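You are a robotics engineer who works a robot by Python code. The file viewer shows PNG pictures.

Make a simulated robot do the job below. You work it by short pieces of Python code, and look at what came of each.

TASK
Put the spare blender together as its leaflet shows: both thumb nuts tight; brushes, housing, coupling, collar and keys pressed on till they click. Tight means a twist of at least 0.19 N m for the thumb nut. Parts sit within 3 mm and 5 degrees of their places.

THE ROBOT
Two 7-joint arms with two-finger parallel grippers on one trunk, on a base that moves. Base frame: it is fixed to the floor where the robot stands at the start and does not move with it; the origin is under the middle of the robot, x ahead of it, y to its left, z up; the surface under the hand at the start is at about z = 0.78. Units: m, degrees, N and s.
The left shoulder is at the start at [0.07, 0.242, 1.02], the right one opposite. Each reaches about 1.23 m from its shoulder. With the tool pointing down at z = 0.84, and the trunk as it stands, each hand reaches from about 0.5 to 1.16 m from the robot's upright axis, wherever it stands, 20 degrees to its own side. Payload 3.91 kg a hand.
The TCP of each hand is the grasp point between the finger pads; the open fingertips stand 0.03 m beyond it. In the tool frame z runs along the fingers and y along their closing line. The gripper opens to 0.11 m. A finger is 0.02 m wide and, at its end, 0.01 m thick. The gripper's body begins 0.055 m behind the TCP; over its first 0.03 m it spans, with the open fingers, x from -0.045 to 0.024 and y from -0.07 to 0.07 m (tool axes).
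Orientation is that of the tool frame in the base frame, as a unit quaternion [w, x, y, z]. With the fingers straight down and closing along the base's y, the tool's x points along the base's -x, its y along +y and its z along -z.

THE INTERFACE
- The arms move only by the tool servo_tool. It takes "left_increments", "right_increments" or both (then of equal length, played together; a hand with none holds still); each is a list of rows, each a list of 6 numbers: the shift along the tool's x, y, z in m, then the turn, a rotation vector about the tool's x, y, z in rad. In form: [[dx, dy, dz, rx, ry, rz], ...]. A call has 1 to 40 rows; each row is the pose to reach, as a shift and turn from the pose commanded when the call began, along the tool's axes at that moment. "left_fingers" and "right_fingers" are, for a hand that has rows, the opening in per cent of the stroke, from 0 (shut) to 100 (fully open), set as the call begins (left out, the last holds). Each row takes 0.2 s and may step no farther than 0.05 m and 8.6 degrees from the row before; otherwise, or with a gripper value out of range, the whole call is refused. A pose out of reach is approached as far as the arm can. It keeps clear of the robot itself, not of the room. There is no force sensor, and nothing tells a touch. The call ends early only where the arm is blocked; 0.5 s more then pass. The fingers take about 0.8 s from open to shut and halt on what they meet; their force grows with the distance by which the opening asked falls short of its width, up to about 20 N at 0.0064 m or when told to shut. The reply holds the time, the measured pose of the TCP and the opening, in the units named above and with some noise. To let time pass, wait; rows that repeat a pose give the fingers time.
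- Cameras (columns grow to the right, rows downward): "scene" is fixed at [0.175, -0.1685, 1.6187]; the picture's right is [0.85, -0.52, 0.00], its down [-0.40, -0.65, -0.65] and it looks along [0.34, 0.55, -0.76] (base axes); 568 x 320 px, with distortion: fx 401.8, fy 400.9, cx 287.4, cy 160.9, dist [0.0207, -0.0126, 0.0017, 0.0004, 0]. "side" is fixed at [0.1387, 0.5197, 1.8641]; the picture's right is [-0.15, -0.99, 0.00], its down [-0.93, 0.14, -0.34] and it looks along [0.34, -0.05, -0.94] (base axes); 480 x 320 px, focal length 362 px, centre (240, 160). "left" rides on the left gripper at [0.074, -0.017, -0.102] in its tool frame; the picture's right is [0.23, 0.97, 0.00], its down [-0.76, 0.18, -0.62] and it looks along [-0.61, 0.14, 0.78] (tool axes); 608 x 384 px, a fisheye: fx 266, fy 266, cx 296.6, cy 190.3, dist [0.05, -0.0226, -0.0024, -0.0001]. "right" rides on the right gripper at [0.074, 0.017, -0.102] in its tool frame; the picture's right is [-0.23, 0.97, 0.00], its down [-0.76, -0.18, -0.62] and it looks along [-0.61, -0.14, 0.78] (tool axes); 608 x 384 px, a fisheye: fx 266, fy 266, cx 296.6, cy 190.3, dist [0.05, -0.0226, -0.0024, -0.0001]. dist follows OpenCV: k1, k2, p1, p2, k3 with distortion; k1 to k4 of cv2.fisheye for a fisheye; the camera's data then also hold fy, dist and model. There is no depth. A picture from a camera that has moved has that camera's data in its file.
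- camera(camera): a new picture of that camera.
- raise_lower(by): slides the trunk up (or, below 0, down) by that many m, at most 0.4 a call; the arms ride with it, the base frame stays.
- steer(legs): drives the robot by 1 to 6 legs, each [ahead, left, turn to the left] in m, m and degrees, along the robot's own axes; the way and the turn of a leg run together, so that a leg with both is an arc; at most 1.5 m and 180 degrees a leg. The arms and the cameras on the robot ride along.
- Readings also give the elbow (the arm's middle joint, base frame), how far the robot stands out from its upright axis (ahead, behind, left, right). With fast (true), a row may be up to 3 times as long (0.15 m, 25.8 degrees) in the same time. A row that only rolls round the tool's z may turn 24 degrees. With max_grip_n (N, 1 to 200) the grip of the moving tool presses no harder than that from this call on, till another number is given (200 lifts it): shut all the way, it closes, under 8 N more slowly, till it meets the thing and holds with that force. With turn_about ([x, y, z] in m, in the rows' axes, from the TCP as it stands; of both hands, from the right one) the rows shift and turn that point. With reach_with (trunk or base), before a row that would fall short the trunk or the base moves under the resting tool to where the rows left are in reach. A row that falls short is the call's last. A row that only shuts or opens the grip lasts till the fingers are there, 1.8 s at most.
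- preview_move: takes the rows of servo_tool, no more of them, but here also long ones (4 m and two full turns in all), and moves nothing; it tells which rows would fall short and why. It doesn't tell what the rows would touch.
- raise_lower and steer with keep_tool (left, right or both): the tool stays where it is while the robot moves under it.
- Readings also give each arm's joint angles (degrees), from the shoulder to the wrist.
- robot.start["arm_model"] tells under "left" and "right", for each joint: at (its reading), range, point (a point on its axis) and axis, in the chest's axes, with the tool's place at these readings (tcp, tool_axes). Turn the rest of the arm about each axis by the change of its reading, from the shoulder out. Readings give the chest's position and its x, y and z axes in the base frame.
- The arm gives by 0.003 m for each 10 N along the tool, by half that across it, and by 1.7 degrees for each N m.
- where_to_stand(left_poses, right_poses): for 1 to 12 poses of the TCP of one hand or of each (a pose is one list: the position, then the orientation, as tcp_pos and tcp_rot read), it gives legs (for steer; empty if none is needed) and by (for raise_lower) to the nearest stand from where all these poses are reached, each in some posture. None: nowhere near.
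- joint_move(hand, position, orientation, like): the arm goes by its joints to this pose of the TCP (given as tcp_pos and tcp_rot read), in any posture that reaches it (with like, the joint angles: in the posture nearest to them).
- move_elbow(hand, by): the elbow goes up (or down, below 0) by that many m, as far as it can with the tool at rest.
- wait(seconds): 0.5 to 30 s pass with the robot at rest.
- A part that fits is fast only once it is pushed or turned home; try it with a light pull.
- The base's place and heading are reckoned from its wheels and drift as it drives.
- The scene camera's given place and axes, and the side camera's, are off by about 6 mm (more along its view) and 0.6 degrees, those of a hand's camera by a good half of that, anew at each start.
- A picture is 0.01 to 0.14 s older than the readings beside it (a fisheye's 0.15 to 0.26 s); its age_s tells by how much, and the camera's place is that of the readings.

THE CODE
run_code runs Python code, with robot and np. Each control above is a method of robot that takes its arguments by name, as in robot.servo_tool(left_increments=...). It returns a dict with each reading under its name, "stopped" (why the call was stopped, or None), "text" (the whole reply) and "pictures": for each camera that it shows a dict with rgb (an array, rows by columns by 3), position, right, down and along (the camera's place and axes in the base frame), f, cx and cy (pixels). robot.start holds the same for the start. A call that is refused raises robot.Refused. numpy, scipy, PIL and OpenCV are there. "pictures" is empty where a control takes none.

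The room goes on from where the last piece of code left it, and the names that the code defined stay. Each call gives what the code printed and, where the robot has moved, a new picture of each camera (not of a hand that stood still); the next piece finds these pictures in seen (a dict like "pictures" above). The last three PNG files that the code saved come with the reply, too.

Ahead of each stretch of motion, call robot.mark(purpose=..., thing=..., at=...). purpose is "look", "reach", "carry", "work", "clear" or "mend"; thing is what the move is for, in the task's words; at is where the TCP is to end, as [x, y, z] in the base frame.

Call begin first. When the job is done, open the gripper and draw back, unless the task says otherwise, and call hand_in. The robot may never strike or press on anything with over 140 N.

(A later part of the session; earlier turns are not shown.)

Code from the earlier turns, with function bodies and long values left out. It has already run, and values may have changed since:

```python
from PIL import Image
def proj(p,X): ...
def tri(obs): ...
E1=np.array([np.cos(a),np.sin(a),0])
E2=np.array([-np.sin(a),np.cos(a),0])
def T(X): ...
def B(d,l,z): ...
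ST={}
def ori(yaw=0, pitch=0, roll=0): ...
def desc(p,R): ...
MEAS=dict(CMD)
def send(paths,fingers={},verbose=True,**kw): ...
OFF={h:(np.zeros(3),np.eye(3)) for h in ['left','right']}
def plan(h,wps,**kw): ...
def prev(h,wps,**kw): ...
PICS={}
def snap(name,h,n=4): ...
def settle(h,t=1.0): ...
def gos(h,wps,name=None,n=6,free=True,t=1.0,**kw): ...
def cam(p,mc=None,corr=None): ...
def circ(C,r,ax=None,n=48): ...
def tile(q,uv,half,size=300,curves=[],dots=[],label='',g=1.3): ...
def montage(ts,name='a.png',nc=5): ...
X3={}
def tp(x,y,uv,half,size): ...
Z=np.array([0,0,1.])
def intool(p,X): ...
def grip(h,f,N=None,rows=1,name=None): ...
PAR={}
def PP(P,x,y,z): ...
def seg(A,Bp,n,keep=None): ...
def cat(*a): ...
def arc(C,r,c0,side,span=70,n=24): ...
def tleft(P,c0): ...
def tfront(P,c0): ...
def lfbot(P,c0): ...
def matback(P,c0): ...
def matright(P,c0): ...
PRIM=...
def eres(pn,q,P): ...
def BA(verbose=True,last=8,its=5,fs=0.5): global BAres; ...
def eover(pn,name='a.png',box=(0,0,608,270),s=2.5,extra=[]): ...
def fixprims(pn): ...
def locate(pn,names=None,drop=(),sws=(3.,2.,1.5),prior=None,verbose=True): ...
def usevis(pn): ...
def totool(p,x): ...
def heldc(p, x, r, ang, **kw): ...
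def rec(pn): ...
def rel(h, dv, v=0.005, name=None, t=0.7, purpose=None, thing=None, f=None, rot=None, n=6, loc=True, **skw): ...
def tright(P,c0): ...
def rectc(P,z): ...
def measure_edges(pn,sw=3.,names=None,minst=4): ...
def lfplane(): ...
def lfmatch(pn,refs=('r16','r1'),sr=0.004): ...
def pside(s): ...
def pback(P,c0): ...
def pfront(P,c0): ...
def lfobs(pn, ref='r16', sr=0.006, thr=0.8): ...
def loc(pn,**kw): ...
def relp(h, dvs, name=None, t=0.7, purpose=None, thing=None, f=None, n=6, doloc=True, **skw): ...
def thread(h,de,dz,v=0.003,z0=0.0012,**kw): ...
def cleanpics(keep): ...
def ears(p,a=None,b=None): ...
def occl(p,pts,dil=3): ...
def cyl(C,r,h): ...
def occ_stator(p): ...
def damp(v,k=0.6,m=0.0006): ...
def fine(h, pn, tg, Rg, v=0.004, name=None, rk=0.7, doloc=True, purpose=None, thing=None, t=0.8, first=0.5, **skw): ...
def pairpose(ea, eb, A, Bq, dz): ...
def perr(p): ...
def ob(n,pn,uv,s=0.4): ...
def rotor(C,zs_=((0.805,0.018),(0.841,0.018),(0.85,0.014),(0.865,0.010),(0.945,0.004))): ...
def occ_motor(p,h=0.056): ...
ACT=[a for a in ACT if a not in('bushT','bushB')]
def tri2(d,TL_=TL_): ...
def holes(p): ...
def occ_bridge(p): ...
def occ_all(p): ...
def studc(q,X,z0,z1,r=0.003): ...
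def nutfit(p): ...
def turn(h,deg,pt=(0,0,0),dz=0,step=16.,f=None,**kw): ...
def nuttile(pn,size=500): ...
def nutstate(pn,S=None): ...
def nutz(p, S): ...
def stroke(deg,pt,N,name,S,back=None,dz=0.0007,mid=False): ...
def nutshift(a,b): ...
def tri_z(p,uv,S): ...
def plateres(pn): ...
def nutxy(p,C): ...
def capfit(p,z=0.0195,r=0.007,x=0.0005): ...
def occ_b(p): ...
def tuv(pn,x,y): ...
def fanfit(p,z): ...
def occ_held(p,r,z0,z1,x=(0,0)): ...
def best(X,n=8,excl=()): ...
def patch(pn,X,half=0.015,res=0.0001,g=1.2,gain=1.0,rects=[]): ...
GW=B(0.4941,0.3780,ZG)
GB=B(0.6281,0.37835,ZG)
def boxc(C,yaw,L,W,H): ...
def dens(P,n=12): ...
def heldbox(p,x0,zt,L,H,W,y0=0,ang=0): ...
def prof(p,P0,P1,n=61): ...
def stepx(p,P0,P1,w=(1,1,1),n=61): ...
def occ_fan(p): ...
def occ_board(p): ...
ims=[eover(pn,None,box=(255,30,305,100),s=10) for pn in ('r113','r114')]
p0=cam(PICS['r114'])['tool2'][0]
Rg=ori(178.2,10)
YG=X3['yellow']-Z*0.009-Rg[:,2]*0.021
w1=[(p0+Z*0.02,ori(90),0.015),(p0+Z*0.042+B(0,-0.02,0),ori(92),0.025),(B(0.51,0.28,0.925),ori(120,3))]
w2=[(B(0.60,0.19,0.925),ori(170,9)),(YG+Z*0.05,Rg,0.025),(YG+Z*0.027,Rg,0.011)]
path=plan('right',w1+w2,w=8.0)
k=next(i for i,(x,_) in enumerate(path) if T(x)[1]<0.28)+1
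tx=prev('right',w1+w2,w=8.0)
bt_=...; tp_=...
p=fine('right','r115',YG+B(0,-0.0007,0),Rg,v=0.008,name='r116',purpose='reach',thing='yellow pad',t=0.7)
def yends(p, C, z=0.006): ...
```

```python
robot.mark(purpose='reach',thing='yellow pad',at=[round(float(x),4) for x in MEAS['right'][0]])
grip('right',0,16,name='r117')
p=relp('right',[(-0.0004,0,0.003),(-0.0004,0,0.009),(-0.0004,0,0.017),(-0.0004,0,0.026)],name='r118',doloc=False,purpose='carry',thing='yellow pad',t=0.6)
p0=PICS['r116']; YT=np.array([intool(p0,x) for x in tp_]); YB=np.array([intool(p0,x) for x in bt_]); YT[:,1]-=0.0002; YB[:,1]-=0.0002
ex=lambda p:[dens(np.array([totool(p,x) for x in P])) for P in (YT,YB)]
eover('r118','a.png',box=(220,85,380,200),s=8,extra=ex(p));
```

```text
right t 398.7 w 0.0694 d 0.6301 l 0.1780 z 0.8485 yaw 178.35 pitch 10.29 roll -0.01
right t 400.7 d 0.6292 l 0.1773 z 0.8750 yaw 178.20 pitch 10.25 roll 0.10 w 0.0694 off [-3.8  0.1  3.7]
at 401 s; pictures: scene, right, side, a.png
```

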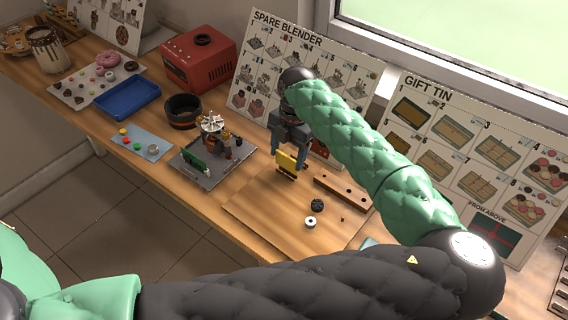

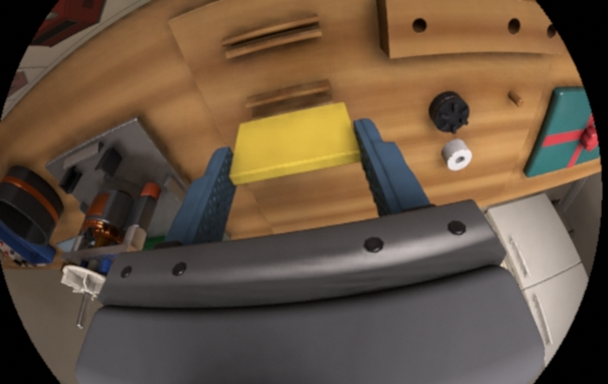

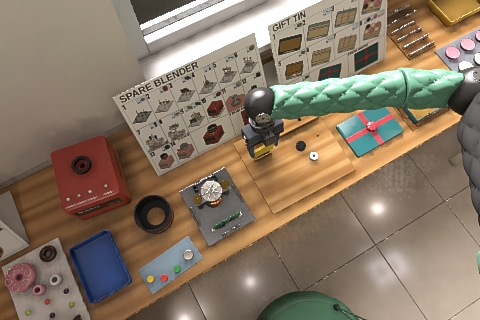

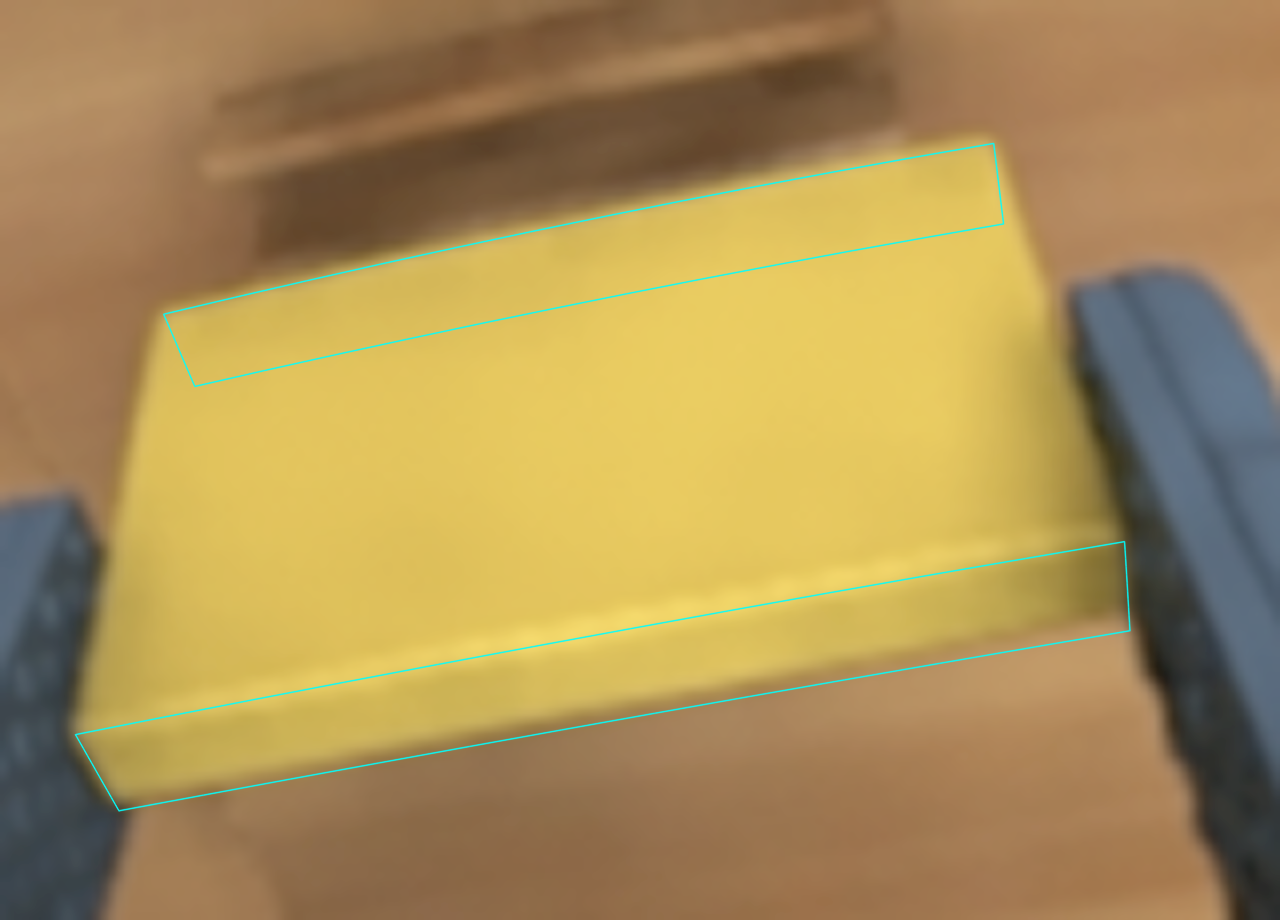

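```python
SB=YB[:4].mean(0)+[0.0005,0,0]; SB[1]=0; print(np.round(SB*1e3,2))
Rg=ori(180.1,9.6); OFF['right']=(B(-0.0032,0.0008,0.0024),OFF['right'][1])
c=GB-Rg@SB
wps=[(B(0.634,0.20,0.905),ori(178.5,10),0.03),(B(0.638,0.33,0.908),Rg),(c+Z*0.024+B(0.002,-0.001,0),Rg,0.025),(c+Z*0.005,Rg,0.008)]
tx=prev('right',wps); print(tx,np.round(T(c),4))
def occ_yel(p):
    occ_all(p); occ_fan(p); occl(p,[totool(p,x) for x in np.r_[YT,YB]],4); occl(p,np.concatenate(boxc(GW+Z*0.031,0,0.09,0.004,0.055)))
    for s in(1,-1): occl(p,np.concatenate(boxc(GB+E2*0.033*s,0,0.012,0.015,0.024)),2)
if 'every row' in tx:
    p=gos('right',wps,'r119',purpose='carry',thing='yellow pad',t=0.8)
    occ_yel(p); loc('r119'); t,R=cam(p)['tool2']; print('bottom-slot',np.round(T(t+R@SB-GB)*1e3,2))
    gb=[dens(boxc(GB+E2*0.0333*s,0,0.011,0.0147,0.024)[0]) for s in(1,-1)]
    eover('r119','a.png',box=(170,30,440,230),s=5,extra=gb)
```

```text
[ 6.1   0.   60.89]
every row is in reach [0.6322 0.3784 0.8785]
right t 404.0 d 0.6337 l 0.3779 z 0.8838 yaw -179.96 pitch 9.85 roll 0.35 w 0.0694 | err mm [ 1.45 -0.44  0.3 ] deg [-0.35  0.24 -0.  ] off [-1.7  0.4  2.7] q [  78   20  -90   96   88  -89 -105]
r119 vision: d 0.6331 l 0.3772 z 0.8831 yaw -179.84 pitch 9.81 roll 0.30 corr [-0.59 -0.67 -0.66] [ 0.06 -0.04  0.11] sd [0.16 0.12 0.13] med 0.19 n 145
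   true-cmd [-2.34 -0.31  2.03] [-0.19  0.   -0.12] [78.3, 20.2, -90.5, 96.3, 87.6, -89.2, -105.1]
bottom-slot [ 0.64 -1.43  4.65]
at 404 s; pictures: scene, right, side, a.png
```

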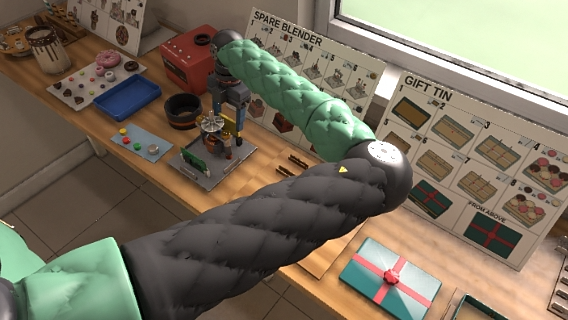

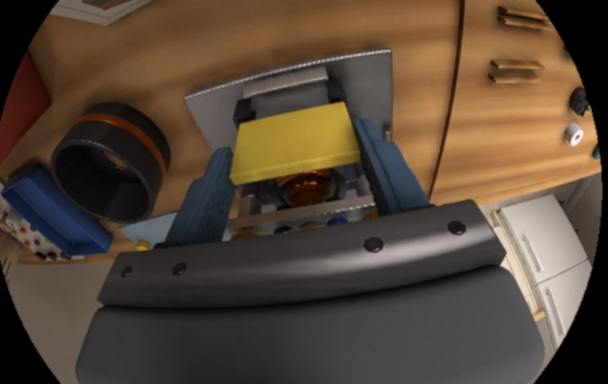

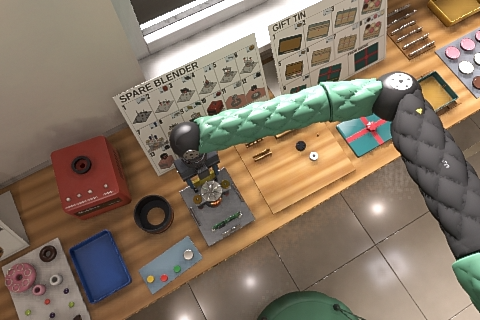

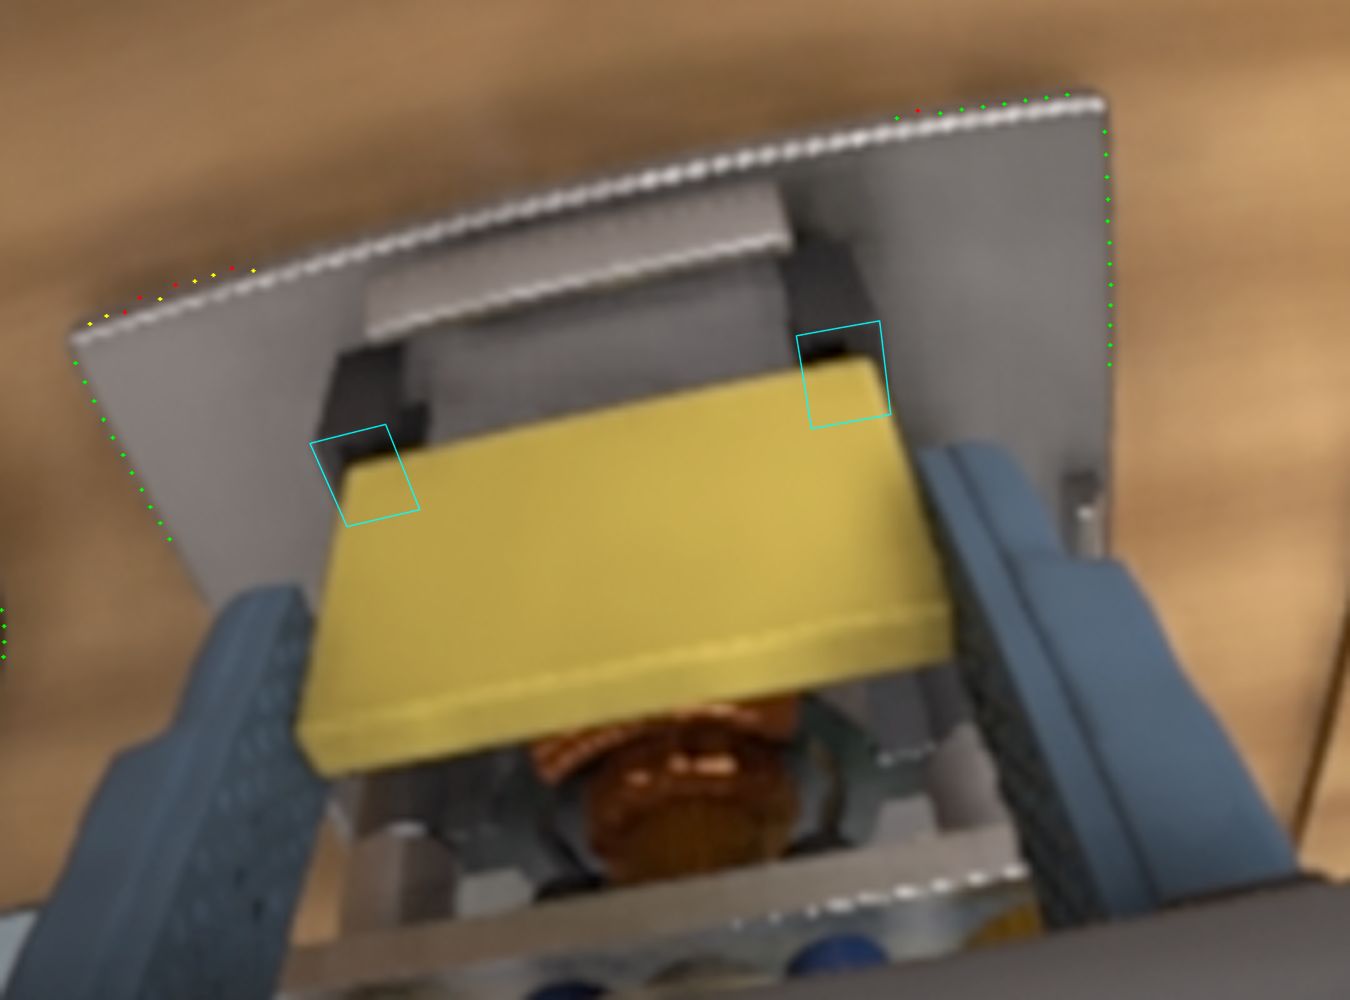

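```python
def stepw(p,P0,P1,w=(1,1,1)): return totool(p,stepx(p,intool(p,P0),intool(p,P1),w))
def ymeas(p):
    o=[]
    for z in (0.003,0.008,0.013):
        c=GB+E1*0.0073-Z*z
        a_,b_=[T(stepw(p,c+E2*s*0.036,c+E2*s*0.042))[1] for s in(1,-1)]; o.append((a_+b_)/2); print('guides outer',round(a_,4),round(b_,4),'mid %.5f len %.1f'%((a_+b_)/2,(a_-b_)*1e3))
    t,R=cam(p)['tool2']; bc=t+R@SB+E1*0.0039; m=[]
    for z in (0.002,0.006):
        c=bc+Z*z; a_,b_=[T(stepw(p,c+E2*s*0.032,c+E2*s*0.038,(1,1,0)))[1] for s in(1,-1)]; m.append((a_+b_)/2); print('pad',round(a_,4),round(b_,4),'mid %.5f len %.1f'%((a_+b_)/2,(a_-b_)*1e3))
    print('pad - guides l mm %.2f'%((np.mean(m)-np.mean(o))*1e3))
ymeas(PICS['r119'])
```

```text
guides outer 0.4167 0.3394 mid 0.37806 len 77.3
guides outer 0.4166 0.3395 mid 0.37801 len 77.1
guides outer 0.4166 0.3394 mid 0.37802 len 77.2
pad 0.4119 0.3419 mid 0.37687 len 70.0
pad 0.4116 0.3419 mid 0.37673 len 69.6
pad - guides l mm -1.23
at 404 s; pictures: none, as the robot has not moved
```

```python
p=relp('right',[(-0.0002,0.0009,-z) for z in (0.001,0.0022,0.003)],name='r120',doloc=False,purpose='carry',thing='yellow pad',t=0.7)
occ_yel(p); loc('r120'); t,R=cam(p)['tool2']; print('bottom-slot',np.round(T(t+R@SB-GB)*1e3,2)); ymeas(p)
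eover('r120','a.png',box=(215,75,375,165),s=8);
```

```text
right t 405.6 d 0.6325 l 0.3789 z 0.8805 yaw -179.99 pitch 9.80 roll 0.36 w 0.0694 off [-2.7  0.5  2.4]
r120 vision: d 0.6326 l 0.3776 z 0.8800 yaw -179.84 pitch 9.74 roll 0.33 corr [ 0.07 -1.35 -0.46] [ 0.04 -0.06  0.15] sd [0.16 0.12 0.13] med 0.17 n 142
   true-cmd [-2.62 -0.86  1.96] [-0.22 -0.06 -0.11] [78.1, 20.2, -90.6, 96.3, 87.4, -89.1, -105.1]
bottom-slot [ 0.23 -1.11  1.57]
guides outer 0.4165 0.3395 mid 0.37801 len 76.9
guides outer 0.4164 0.3396 mid 0.37796 len 76.8
guides outer 0.417 0.3395 mid 0.37824 len 77.5
pad 0.4121 0.3421 mid 0.37712 len 69.9
pad 0.4123 0.3421 mid 0.37719 len 70.3
pad - guides l mm -0.91
at 406 s; pictures: scene, right, side, a.png
```

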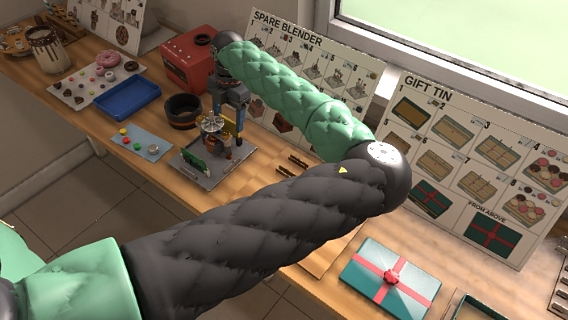

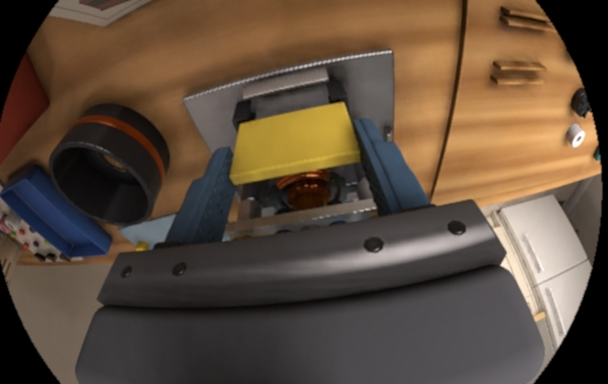

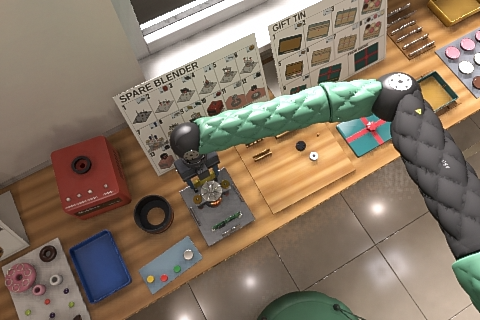

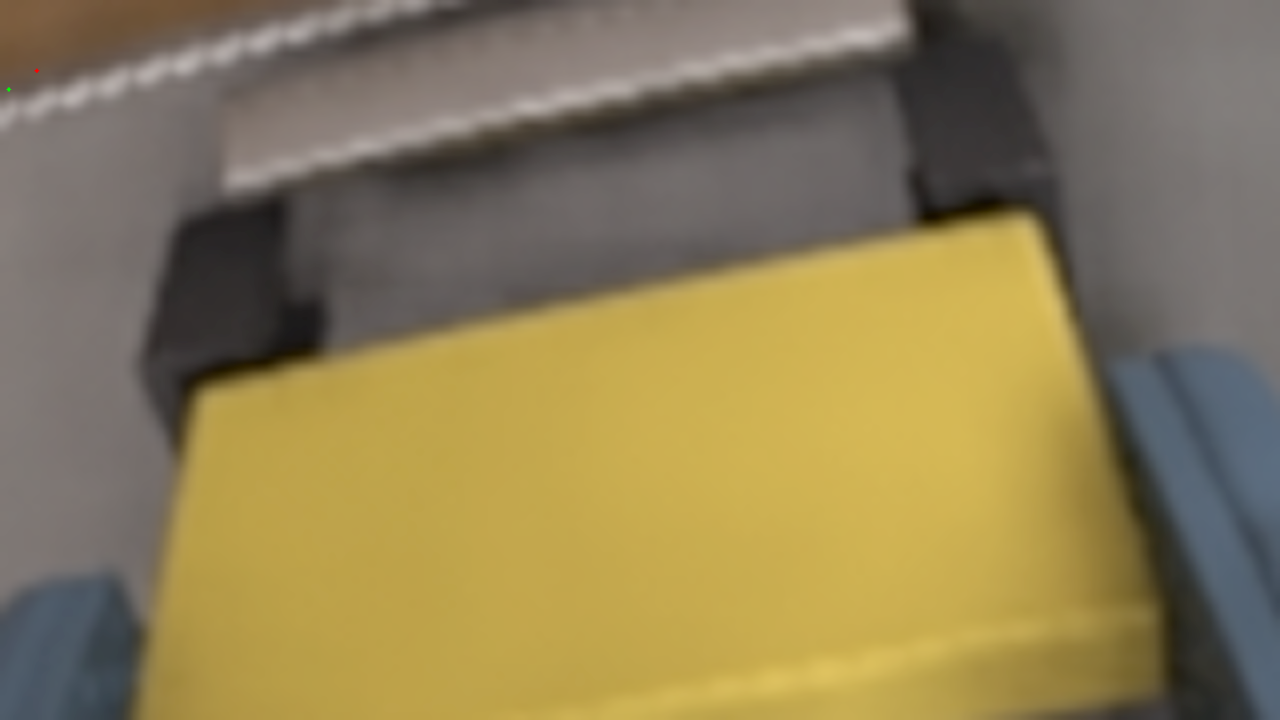

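```python
p=relp('right',[(-0.0001,0.0005,-z) for z in (0.0002,0.0012,0.003,0.005)],name='r121',doloc=False,purpose='carry',thing='yellow pad',t=0.6)
occ_yel(p); loc('r121'); t,R=cam(p)['tool2']; print('bottom-slot',np.round(T(t+R@SB-GB)*1e3,2)); ymeas(p)
eover('r121','a.png',box=(215,75,375,165),s=8);
```

```text
right t 407.4 d 0.6316 l 0.3798 z 0.8750 yaw -179.71 pitch 9.74 roll 0.22 w 0.0694 off [-3.6  0.8  2. ]
r121 vision: d 0.6312 l 0.3787 z 0.8749 yaw -179.52 pitch 9.68 roll 0.16 corr [-0.37 -1.06 -0.12] [ 0.05 -0.06  0.18] sd [0.17 0.11 0.12] med 0.19 n 143
   true-cmd [-3.94 -0.21  1.85] [-0.06 -0.12  0.18] [77.8, 20.1, -90.7, 96.2, 87.1, -88.8, -105.4]
bottom-slot [-1.13  0.19 -3.54]
guides outer 0.4166 0.3396 mid 0.37812 len 77.0
guides outer 0.4164 0.3396 mid 0.37801 len 76.8
guides outer 0.4169 0.3396 mid 0.37825 len 77.4
pad 0.4133 0.3432 mid 0.37823 len 70.1
pad 0.4135 0.3433 mid 0.37841 len 70.3
pad - guides l mm 0.20
at 407 s; pictures: scene, right, side, a.png
```

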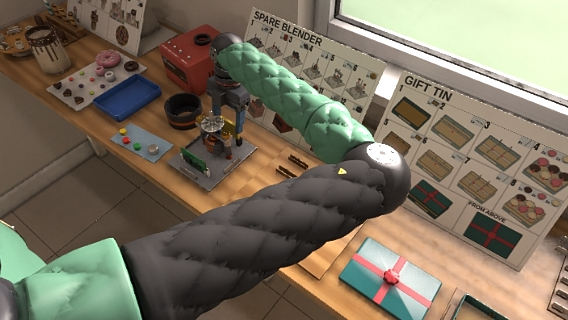

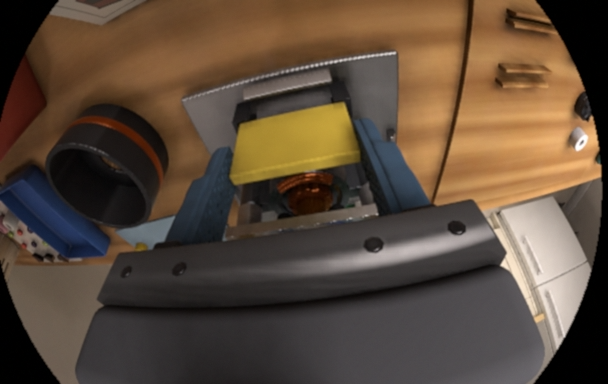

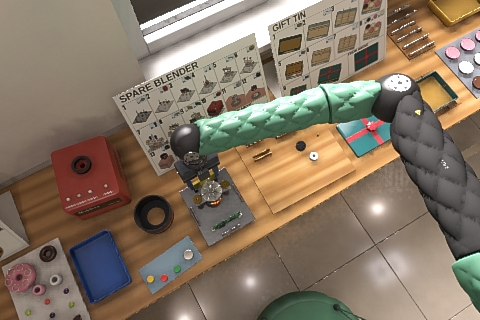

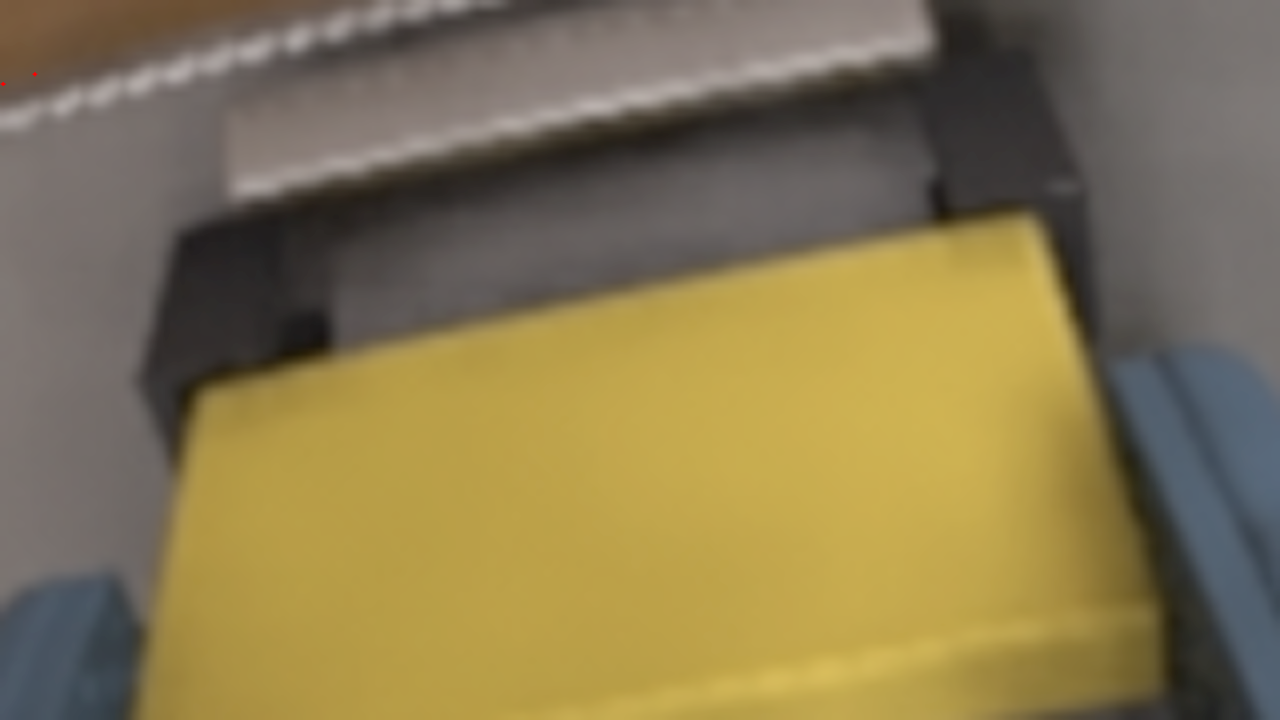

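```python
p=relp('right',[(0.0005,-0.0002,-z) for z in (0.002,0.006,0.011,0.0155,0.019,0.021,0.022)],name='r122',doloc=False,purpose='carry',thing='yellow pad',t=0.6)
occ_yel(p); loc('r122'); t,R=cam(p)['tool2']; print('bottom-slot',np.round(T(t+R@SB-GB)*1e3,2))
eover('r122','a.png',box=(200,60,390,210),s=6,extra=ex(p));
```

```text
right t 409.9 d 0.6314 l 0.3799 z 0.8555 yaw -179.60 pitch 9.75 roll 0.17 w 0.0694 off [-4.3  1.1  4.4]
r122 vision: d 0.6322 l 0.3781 z 0.8542 yaw -179.59 pitch 9.63 roll -0.05 corr [ 0.79 -1.75 -1.28] [ 0.21 -0.12 -0.03] sd [0.15 0.16 0.16] med 0.96 n 116
   true-cmd [-3.48 -0.63  3.12] [ 0.15 -0.17  0.07] [76.5, 20.0, -91.3, 95.5, 85.8, -87.8, -105.9]
bottom-slot [ -0.12  -0.2  -24.27]
at 410 s; pictures: scene, right, side, a.png
```

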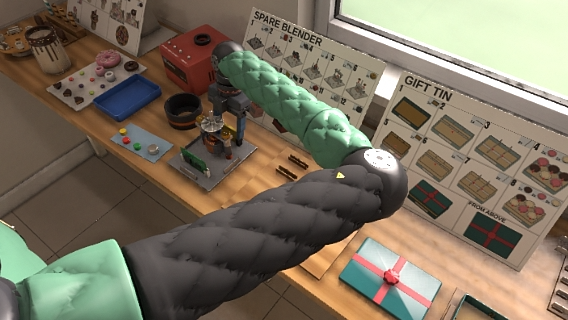

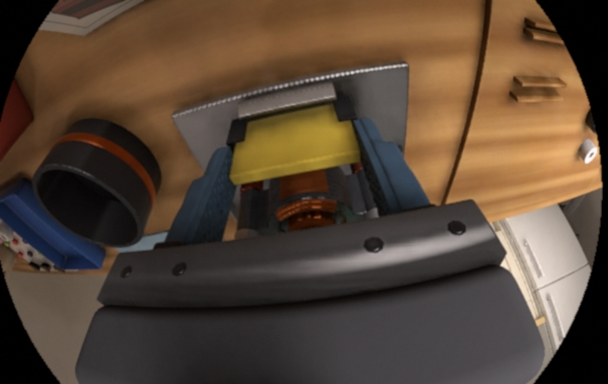

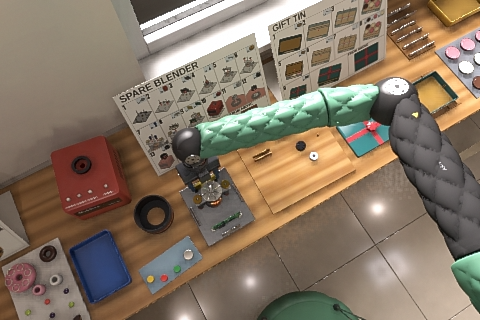

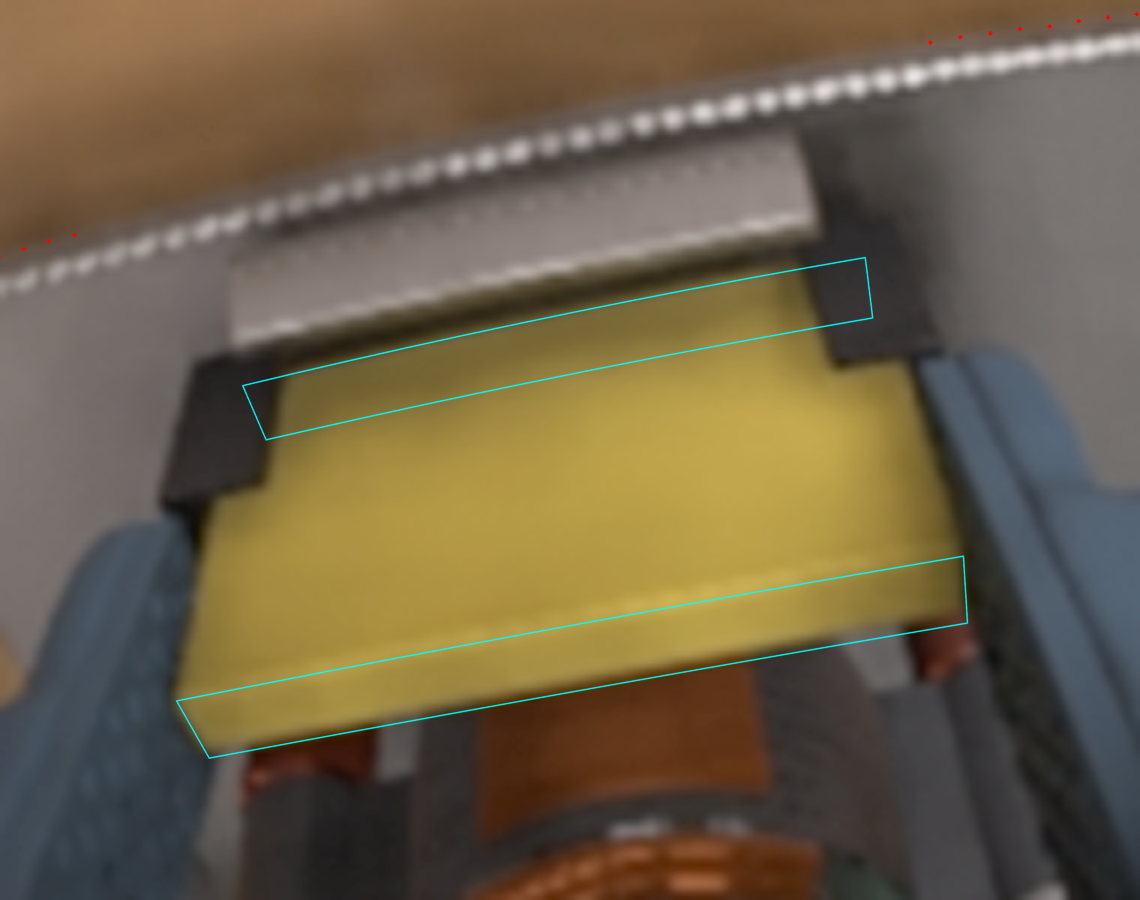

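```python
print([ (k,PICS[k]['hand']) for k in PICS if PICS[k]['hand']!='right'])
H0=B(0.79,0.68,0.90)
print([(round(float(a),3),b_,[float(v) for v in c]) for a,b_,c in best(H0,14)])
print([(round(float(a),3),b_,[float(v) for v in c]) for a,b_,c in best(B(0.70,0.62,0.85),14)])
s1=snap('sc_h','scene',12); s2=snap('sd_h','side',12)
ts=[tile(cam(s1),proj(cam(s1),H0-Z*0.04),55,600,g=1.4),tile(cam(s2),proj(cam(s2),H0-Z*0.04),55,600,g=1.4),tile(cam(PICS['r0']),proj(cam(PICS['r0']),H0-Z*0.04),70,600,g=1.4)]
montage(ts,'a.png')
```

```text
[('l0', 'left'), ('scene0', 'scene'), ('side0', 'side'), ('side1', 'side'), ('l1', 'left'), ('side2', 'side'), ('scene2', 'scene'), ('side3', 'side')]
[(0.378, 'r7', [-0.277, -0.213, 0.143]), (0.438, 'r2', [-0.264, -0.309, 0.164]), (0.591, 'r0', [-0.198, -0.287, 0.477])]
[(0.278, 'r62d', [-0.176, -0.147, 0.157]), (0.293, 'r10', [-0.189, -0.155, 0.162]), (0.3, 'r9', [-0.189, -0.155, 0.174]), (0.303, 'r8', [-0.189, -0.156, 0.177]), (0.309, 'r7', [-0.187, -0.153, 0.193]), (0.584, 'r0', [-0.108, -0.227, 0.527])]
at 410 s; pictures: a.png
```

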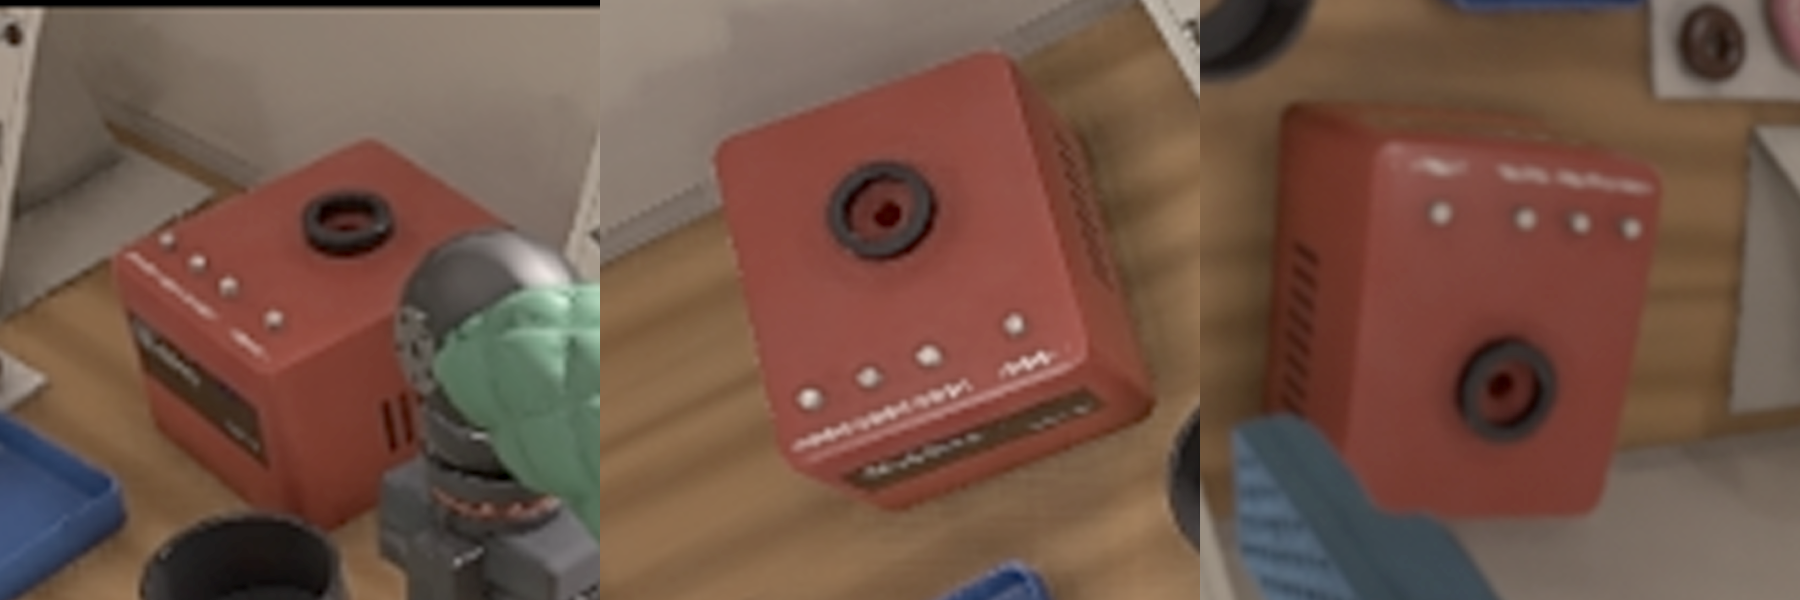

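```python
V={'sc_h':55,'sd_h':55,'r0':70}
def hp(pn,x,y): q=cam(PICS[pn]); return (q,*tp(x,y,proj(q,H0-Z*0.04),V[pn],600))
pk={'ring':[(347,217),(280,207),(308,392)],'p1':[(167,238),(209,398),(432,228)],'p2':[(198,261),(269,376),(380,222)],'p3':[(228,285),(329,355),(326,218)],'p4':[(274,318),(415,324),(241,212)]}
HP={}
for k,v in pk.items():
    X,e=tri([hp(pn,*xy) for pn,xy in zip(V,v)]); HP[k]=X; print(k,np.round(T(X),4),[list(map(float,v)) for v in e])
ts=[]
for pn in ['r7','r2','r62d','r10','r8','r62c']:
    q=cam(PICS[pn]); ts.append(tile(q,proj(q,HP['ring']-Z*0.06-E1*0.03),85,600,dots=[np.array(list(HP.values()))],label=pn,g=1.6))
montage(ts,'a.png',3)
```

```text
ring [0.8179 0.6585 0.9096] [[-0.0, 0.1], [0.1, 0.0], [0.2, 0.2]]
p1 [0.7428 0.7269 0.907 ] [[-0.1, -0.0], [-0.1, -0.1], [-0.2, -0.0]]
p2 [0.7387 0.6971 0.9063] [[-0.1, -0.0], [-0.0, 0.0], [-0.2, 0.1]]
p3 [0.7345 0.6678 0.9054] [[-0.0, -0.1], [-0.2, 0.1], [-0.3, -0.1]]
p4 [0.7278 0.624  0.9062] [[-0.0, -0.1], [-0.1, 0.1], [-0.3, -0.0]]
at 410 s; pictures: a.png
```

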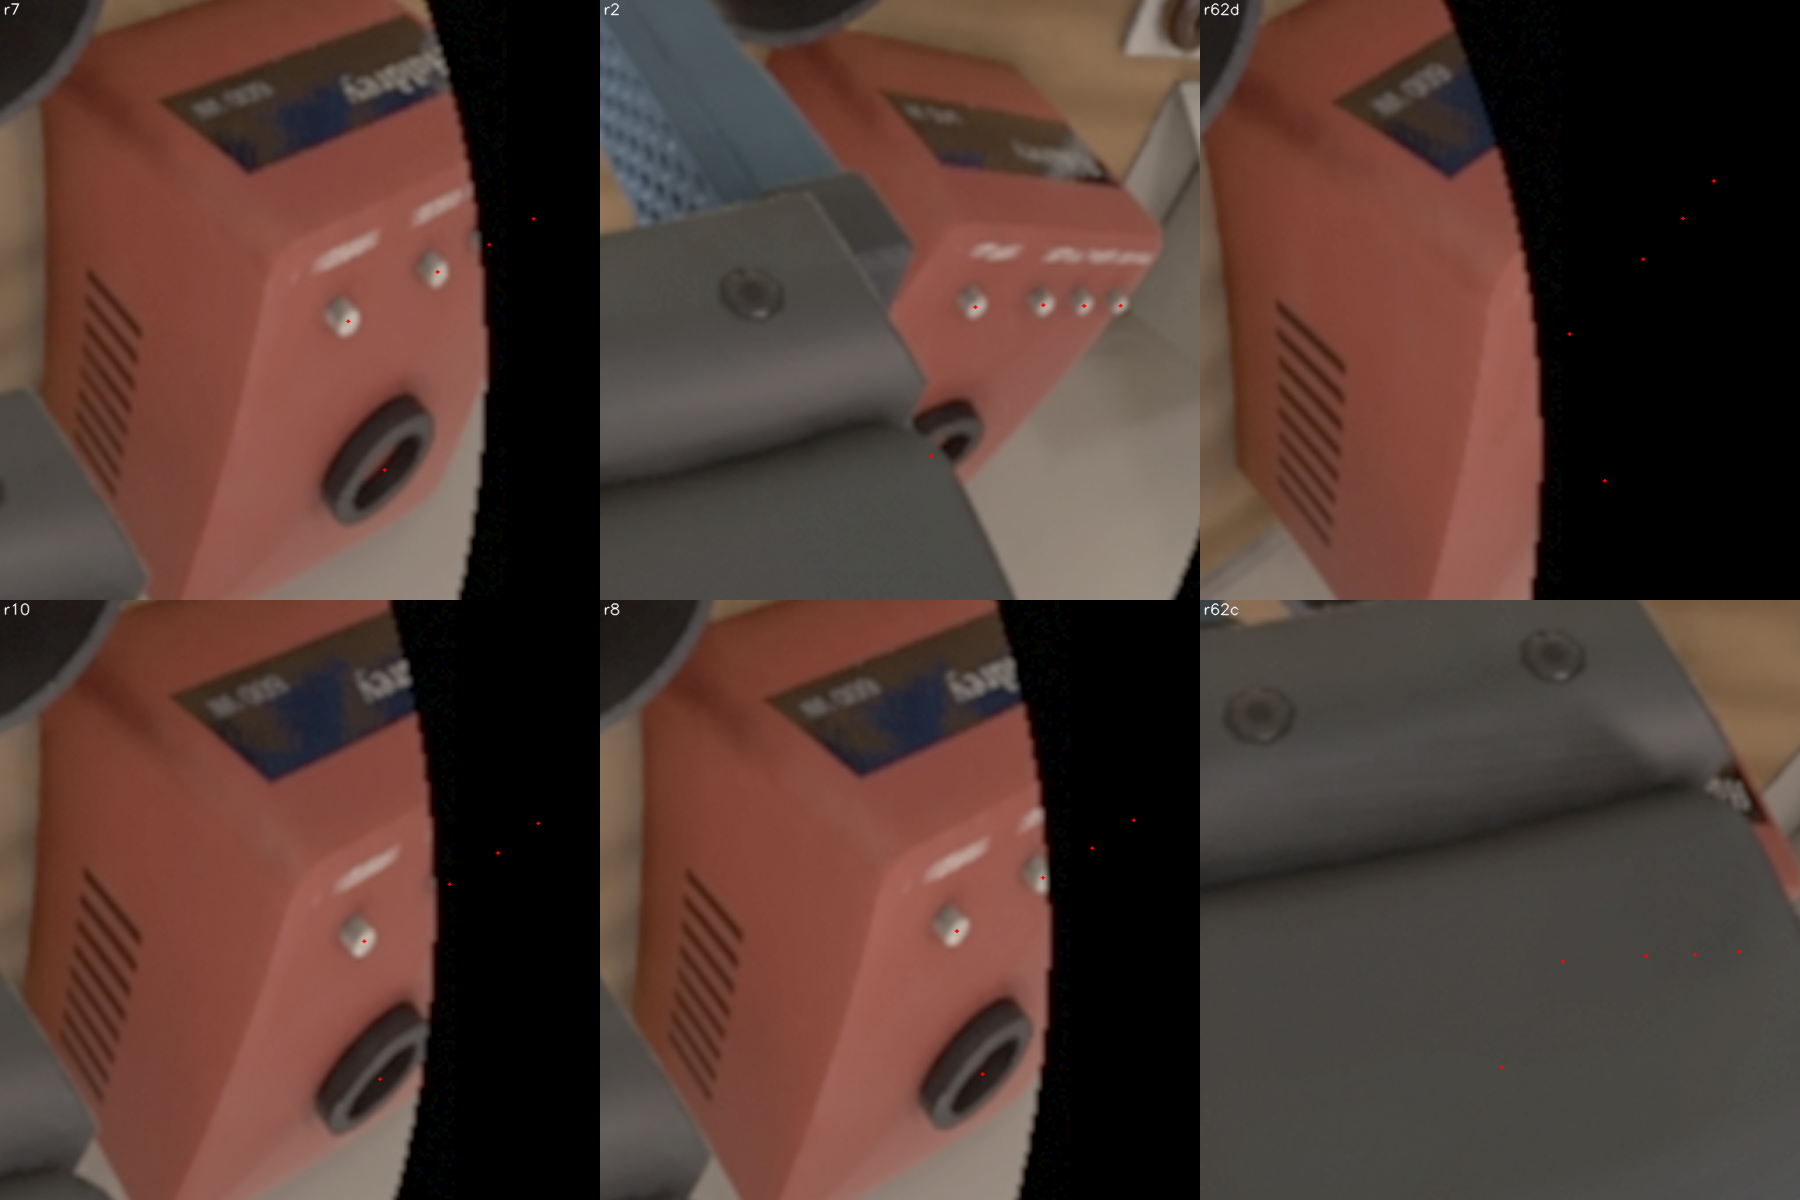

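```python
p0=MEAS['right'][0]; Rh=ori(81.7); rg=T(HP['ring'])
wps=[(p0+Z*0.03,ori(180,9.6),0.015),(p0+B(0.02,0.0,0.075),ori(178,9),0.03),(B(0.72,0.55,1.0),ori(120,3)),(B(rg[0],rg[1],0.99),Rh),(B(rg[0],rg[1],0.929),Rh),(B(rg[0],rg[1],1.0),Rh),(B(0.7,0.55,1.1),ori(86)),(B(0.5756,0.3786,1.1),ori(90))]
print(len(plan('right',wps,w=8.0)),prev('right',wps,w=8.0))
print(PAR if isinstance(PAR,dict) else type(PAR)); print(ACT); print(list(PRIM.keys()))
```

```text
31 every row is in reach
{'pd': np.float64(0.5756666177353917), 'pl': np.float64(0.3787015322040556), 'pyaw': np.float64(0.001306389203005272), 'zp': np.float64(0.7931716957099185), 'pa': np.float64(0.07927815691724806), 'pb': np.float64(0.07596393796604169), 'pc': np.float64(0.11433026615693699), 'pth': np.float64(0.0008977656231813741), 'ss': np.float64(0.044109247297958704), 'sh': np.float64(0.09450625798110349), 'rb': np.float64(0.009696569179675285), 'hb': np.float64(0.012305771077884076), 'cd': np.float64(0.6191188861683599), 'cl': np.float64(0.5521876731628581), 'czt': np.float64(0.8348227155908864), 'cro': np.float64(0.0526396758149557), 'zt': np.float64(0.7808526284739205), 'crb': np.float64(0.0533482543901546), 'crh': np.float64(0.026952634447286447), 'lfd': np.float64(0.7266669729953501), 'lfy': np.float64(-0.008748447603215857), 'lfz': np.float64(0.784943474238662), 'td': np.float64(0.44850493449315604), 'tl': np.float64(0.2441317779259285), 'tyaw': np.float64(-0.02672886667734441), 'ztr': np.float64(0.787380039902542), 'md': np.float64(0.5208899379674234), 'ml': np.float64(0.4944330825632676), 'myaw': np.float64(0.10150574328552753), 'tw': np.float64(0.2981031403749394), 'pe': np.float64(0.0028826338175492044), 'nd': np.float64(0.48882187782471515), 'nl': np.float64(0.2151310382799424), 'nzt': np.float64(0.8012326574397087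), 'nzb': np.float64(0.7920571977157533), 'nr': np.float64(0.011938149199104497), 'nd2': np.float64(0.5127448245111883), 'nl2': np.float64(-0.03191268543404458)}
['pL', 'pR', 'pB', 'pF', 'colT', 'colB', 'colH', 'tL', 'tF', 'lfB', 'mB', 'mR', 'tR']
['pL', 'pR', 'pB', 'pF', 'bushT', 'bushB', 'colT', 'colB', 'colH', 'tL', 'tF', 'lfB', 'mB', 'mR', 'tR', 'nAT', 'nAB', 'nBT', 'nBB']
at 410 s; pictures: scene, side
```

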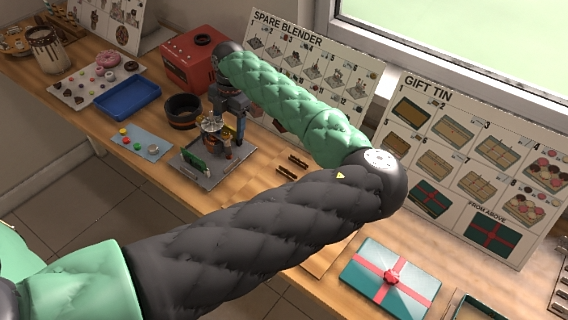

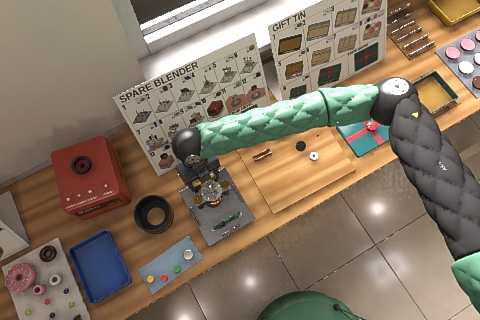

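```python
def ribpts(kind):
    return {'R':B(0.526,0.3787-0.072,0.80),'F':B(0.468,0.3787-0.03,0.80),'B':B(0.645,0.3787-0.03,0.80),'L':B(0.526,0.3787+0.072,0.80)}[kind]
ts=[]
for k,pns in {'R':['r19','r27','r114','r112'],'F':['r114','r19','r27','r11'],'B':['r122','r119','r19','r27']}.items():
    for pn in pns:
        q=cam(PICS[pn]); ts.append(tile(q,proj(q,ribpts(k)),22,400,label=k+' '+pn,g=1.4))
montage(ts,'a.png',4)
```

```text
at 410 s; pictures: a.png
```

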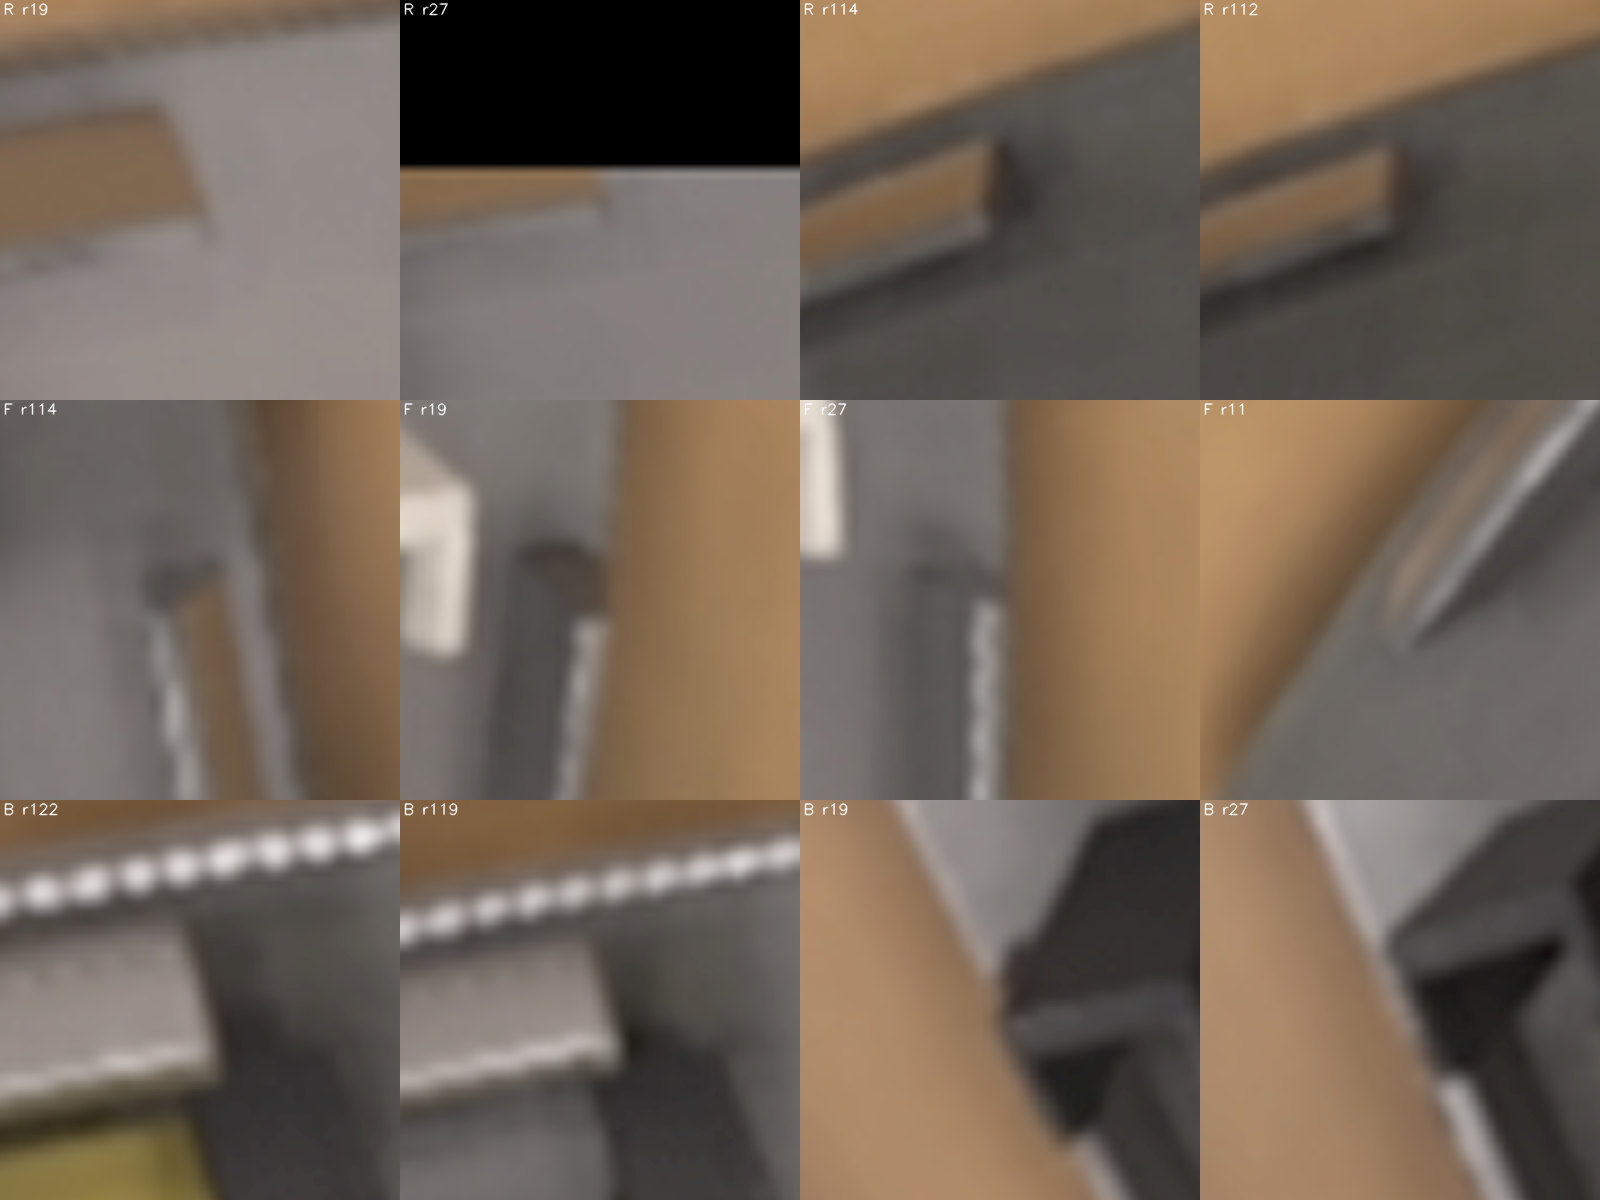

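```python
robot.mark(purpose='clear',thing='yellow pad',at=[round(float(x),4) for x in MEAS['right'][0]])
grip('right',74)
p0=cam(PICS['r122'])['tool2'][0]
OFF['right']=(B(-0.0035,0.0005,0.0020),OFF['right'][1])
w1=[(p0+Z*0.026,ori(180.3,9.6),0.015),(p0+B(0.012,0.01,0.075),ori(178,9),0.03)]
w2=[(B(0.675,0.50,0.985),ori(140,4)),(B(0.79,0.64,1.0),ori(92,0)),(B(rg[0],rg[1],0.99),Rh,0.025),(B(rg[0],rg[1],0.972),Rh,0.012)]
path=plan('right',w1+w2,w=8.0); k=next(i for i,(x,_) in enumerate(path) if x[2]>0.905)+1
tx=prev('right',w1+w2,w=8.0); print(len(path),k,tx)
if 'every row' in tx:
    robot.mark(purpose='clear',thing='yellow pad',at=[round(float(x),4) for x in path[k-1][0]])
    send({'right':path[:k]},{},verbose=False)
    robot.mark(purpose='reach',thing='housing',at=[round(float(x),4) for x in w2[-1][0]])
    send({'right':path[k:]},{'right':57},verbose=False); settle('right',0.9)
    p=snap('r123','right',8); print(desc(*MEAS['right']),ST['right_joint angles'])
    eover('r123','a.png',box=(0,0,608,300),s=2.5,extra=[circ(HP['ring'],0.025)]+[circ(HP[k_],0.004) for k_ in('p1','p2','p3','p4')]);
```

```text
right t 410.9 w 0.0810 d 0.6317 l 0.3802 z 0.8559 yaw -179.60 pitch 9.81 roll 0.22
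19 4 every row is in reach
d 0.8189 l 0.6596 z 0.9740 yaw 82.12 pitch 0.28 roll -0.09 [85.0, -18.6, -85.7, 37.8, 82.3, -89.0, -27.0]
at 416 s; pictures: scene, right, side, a.png
```

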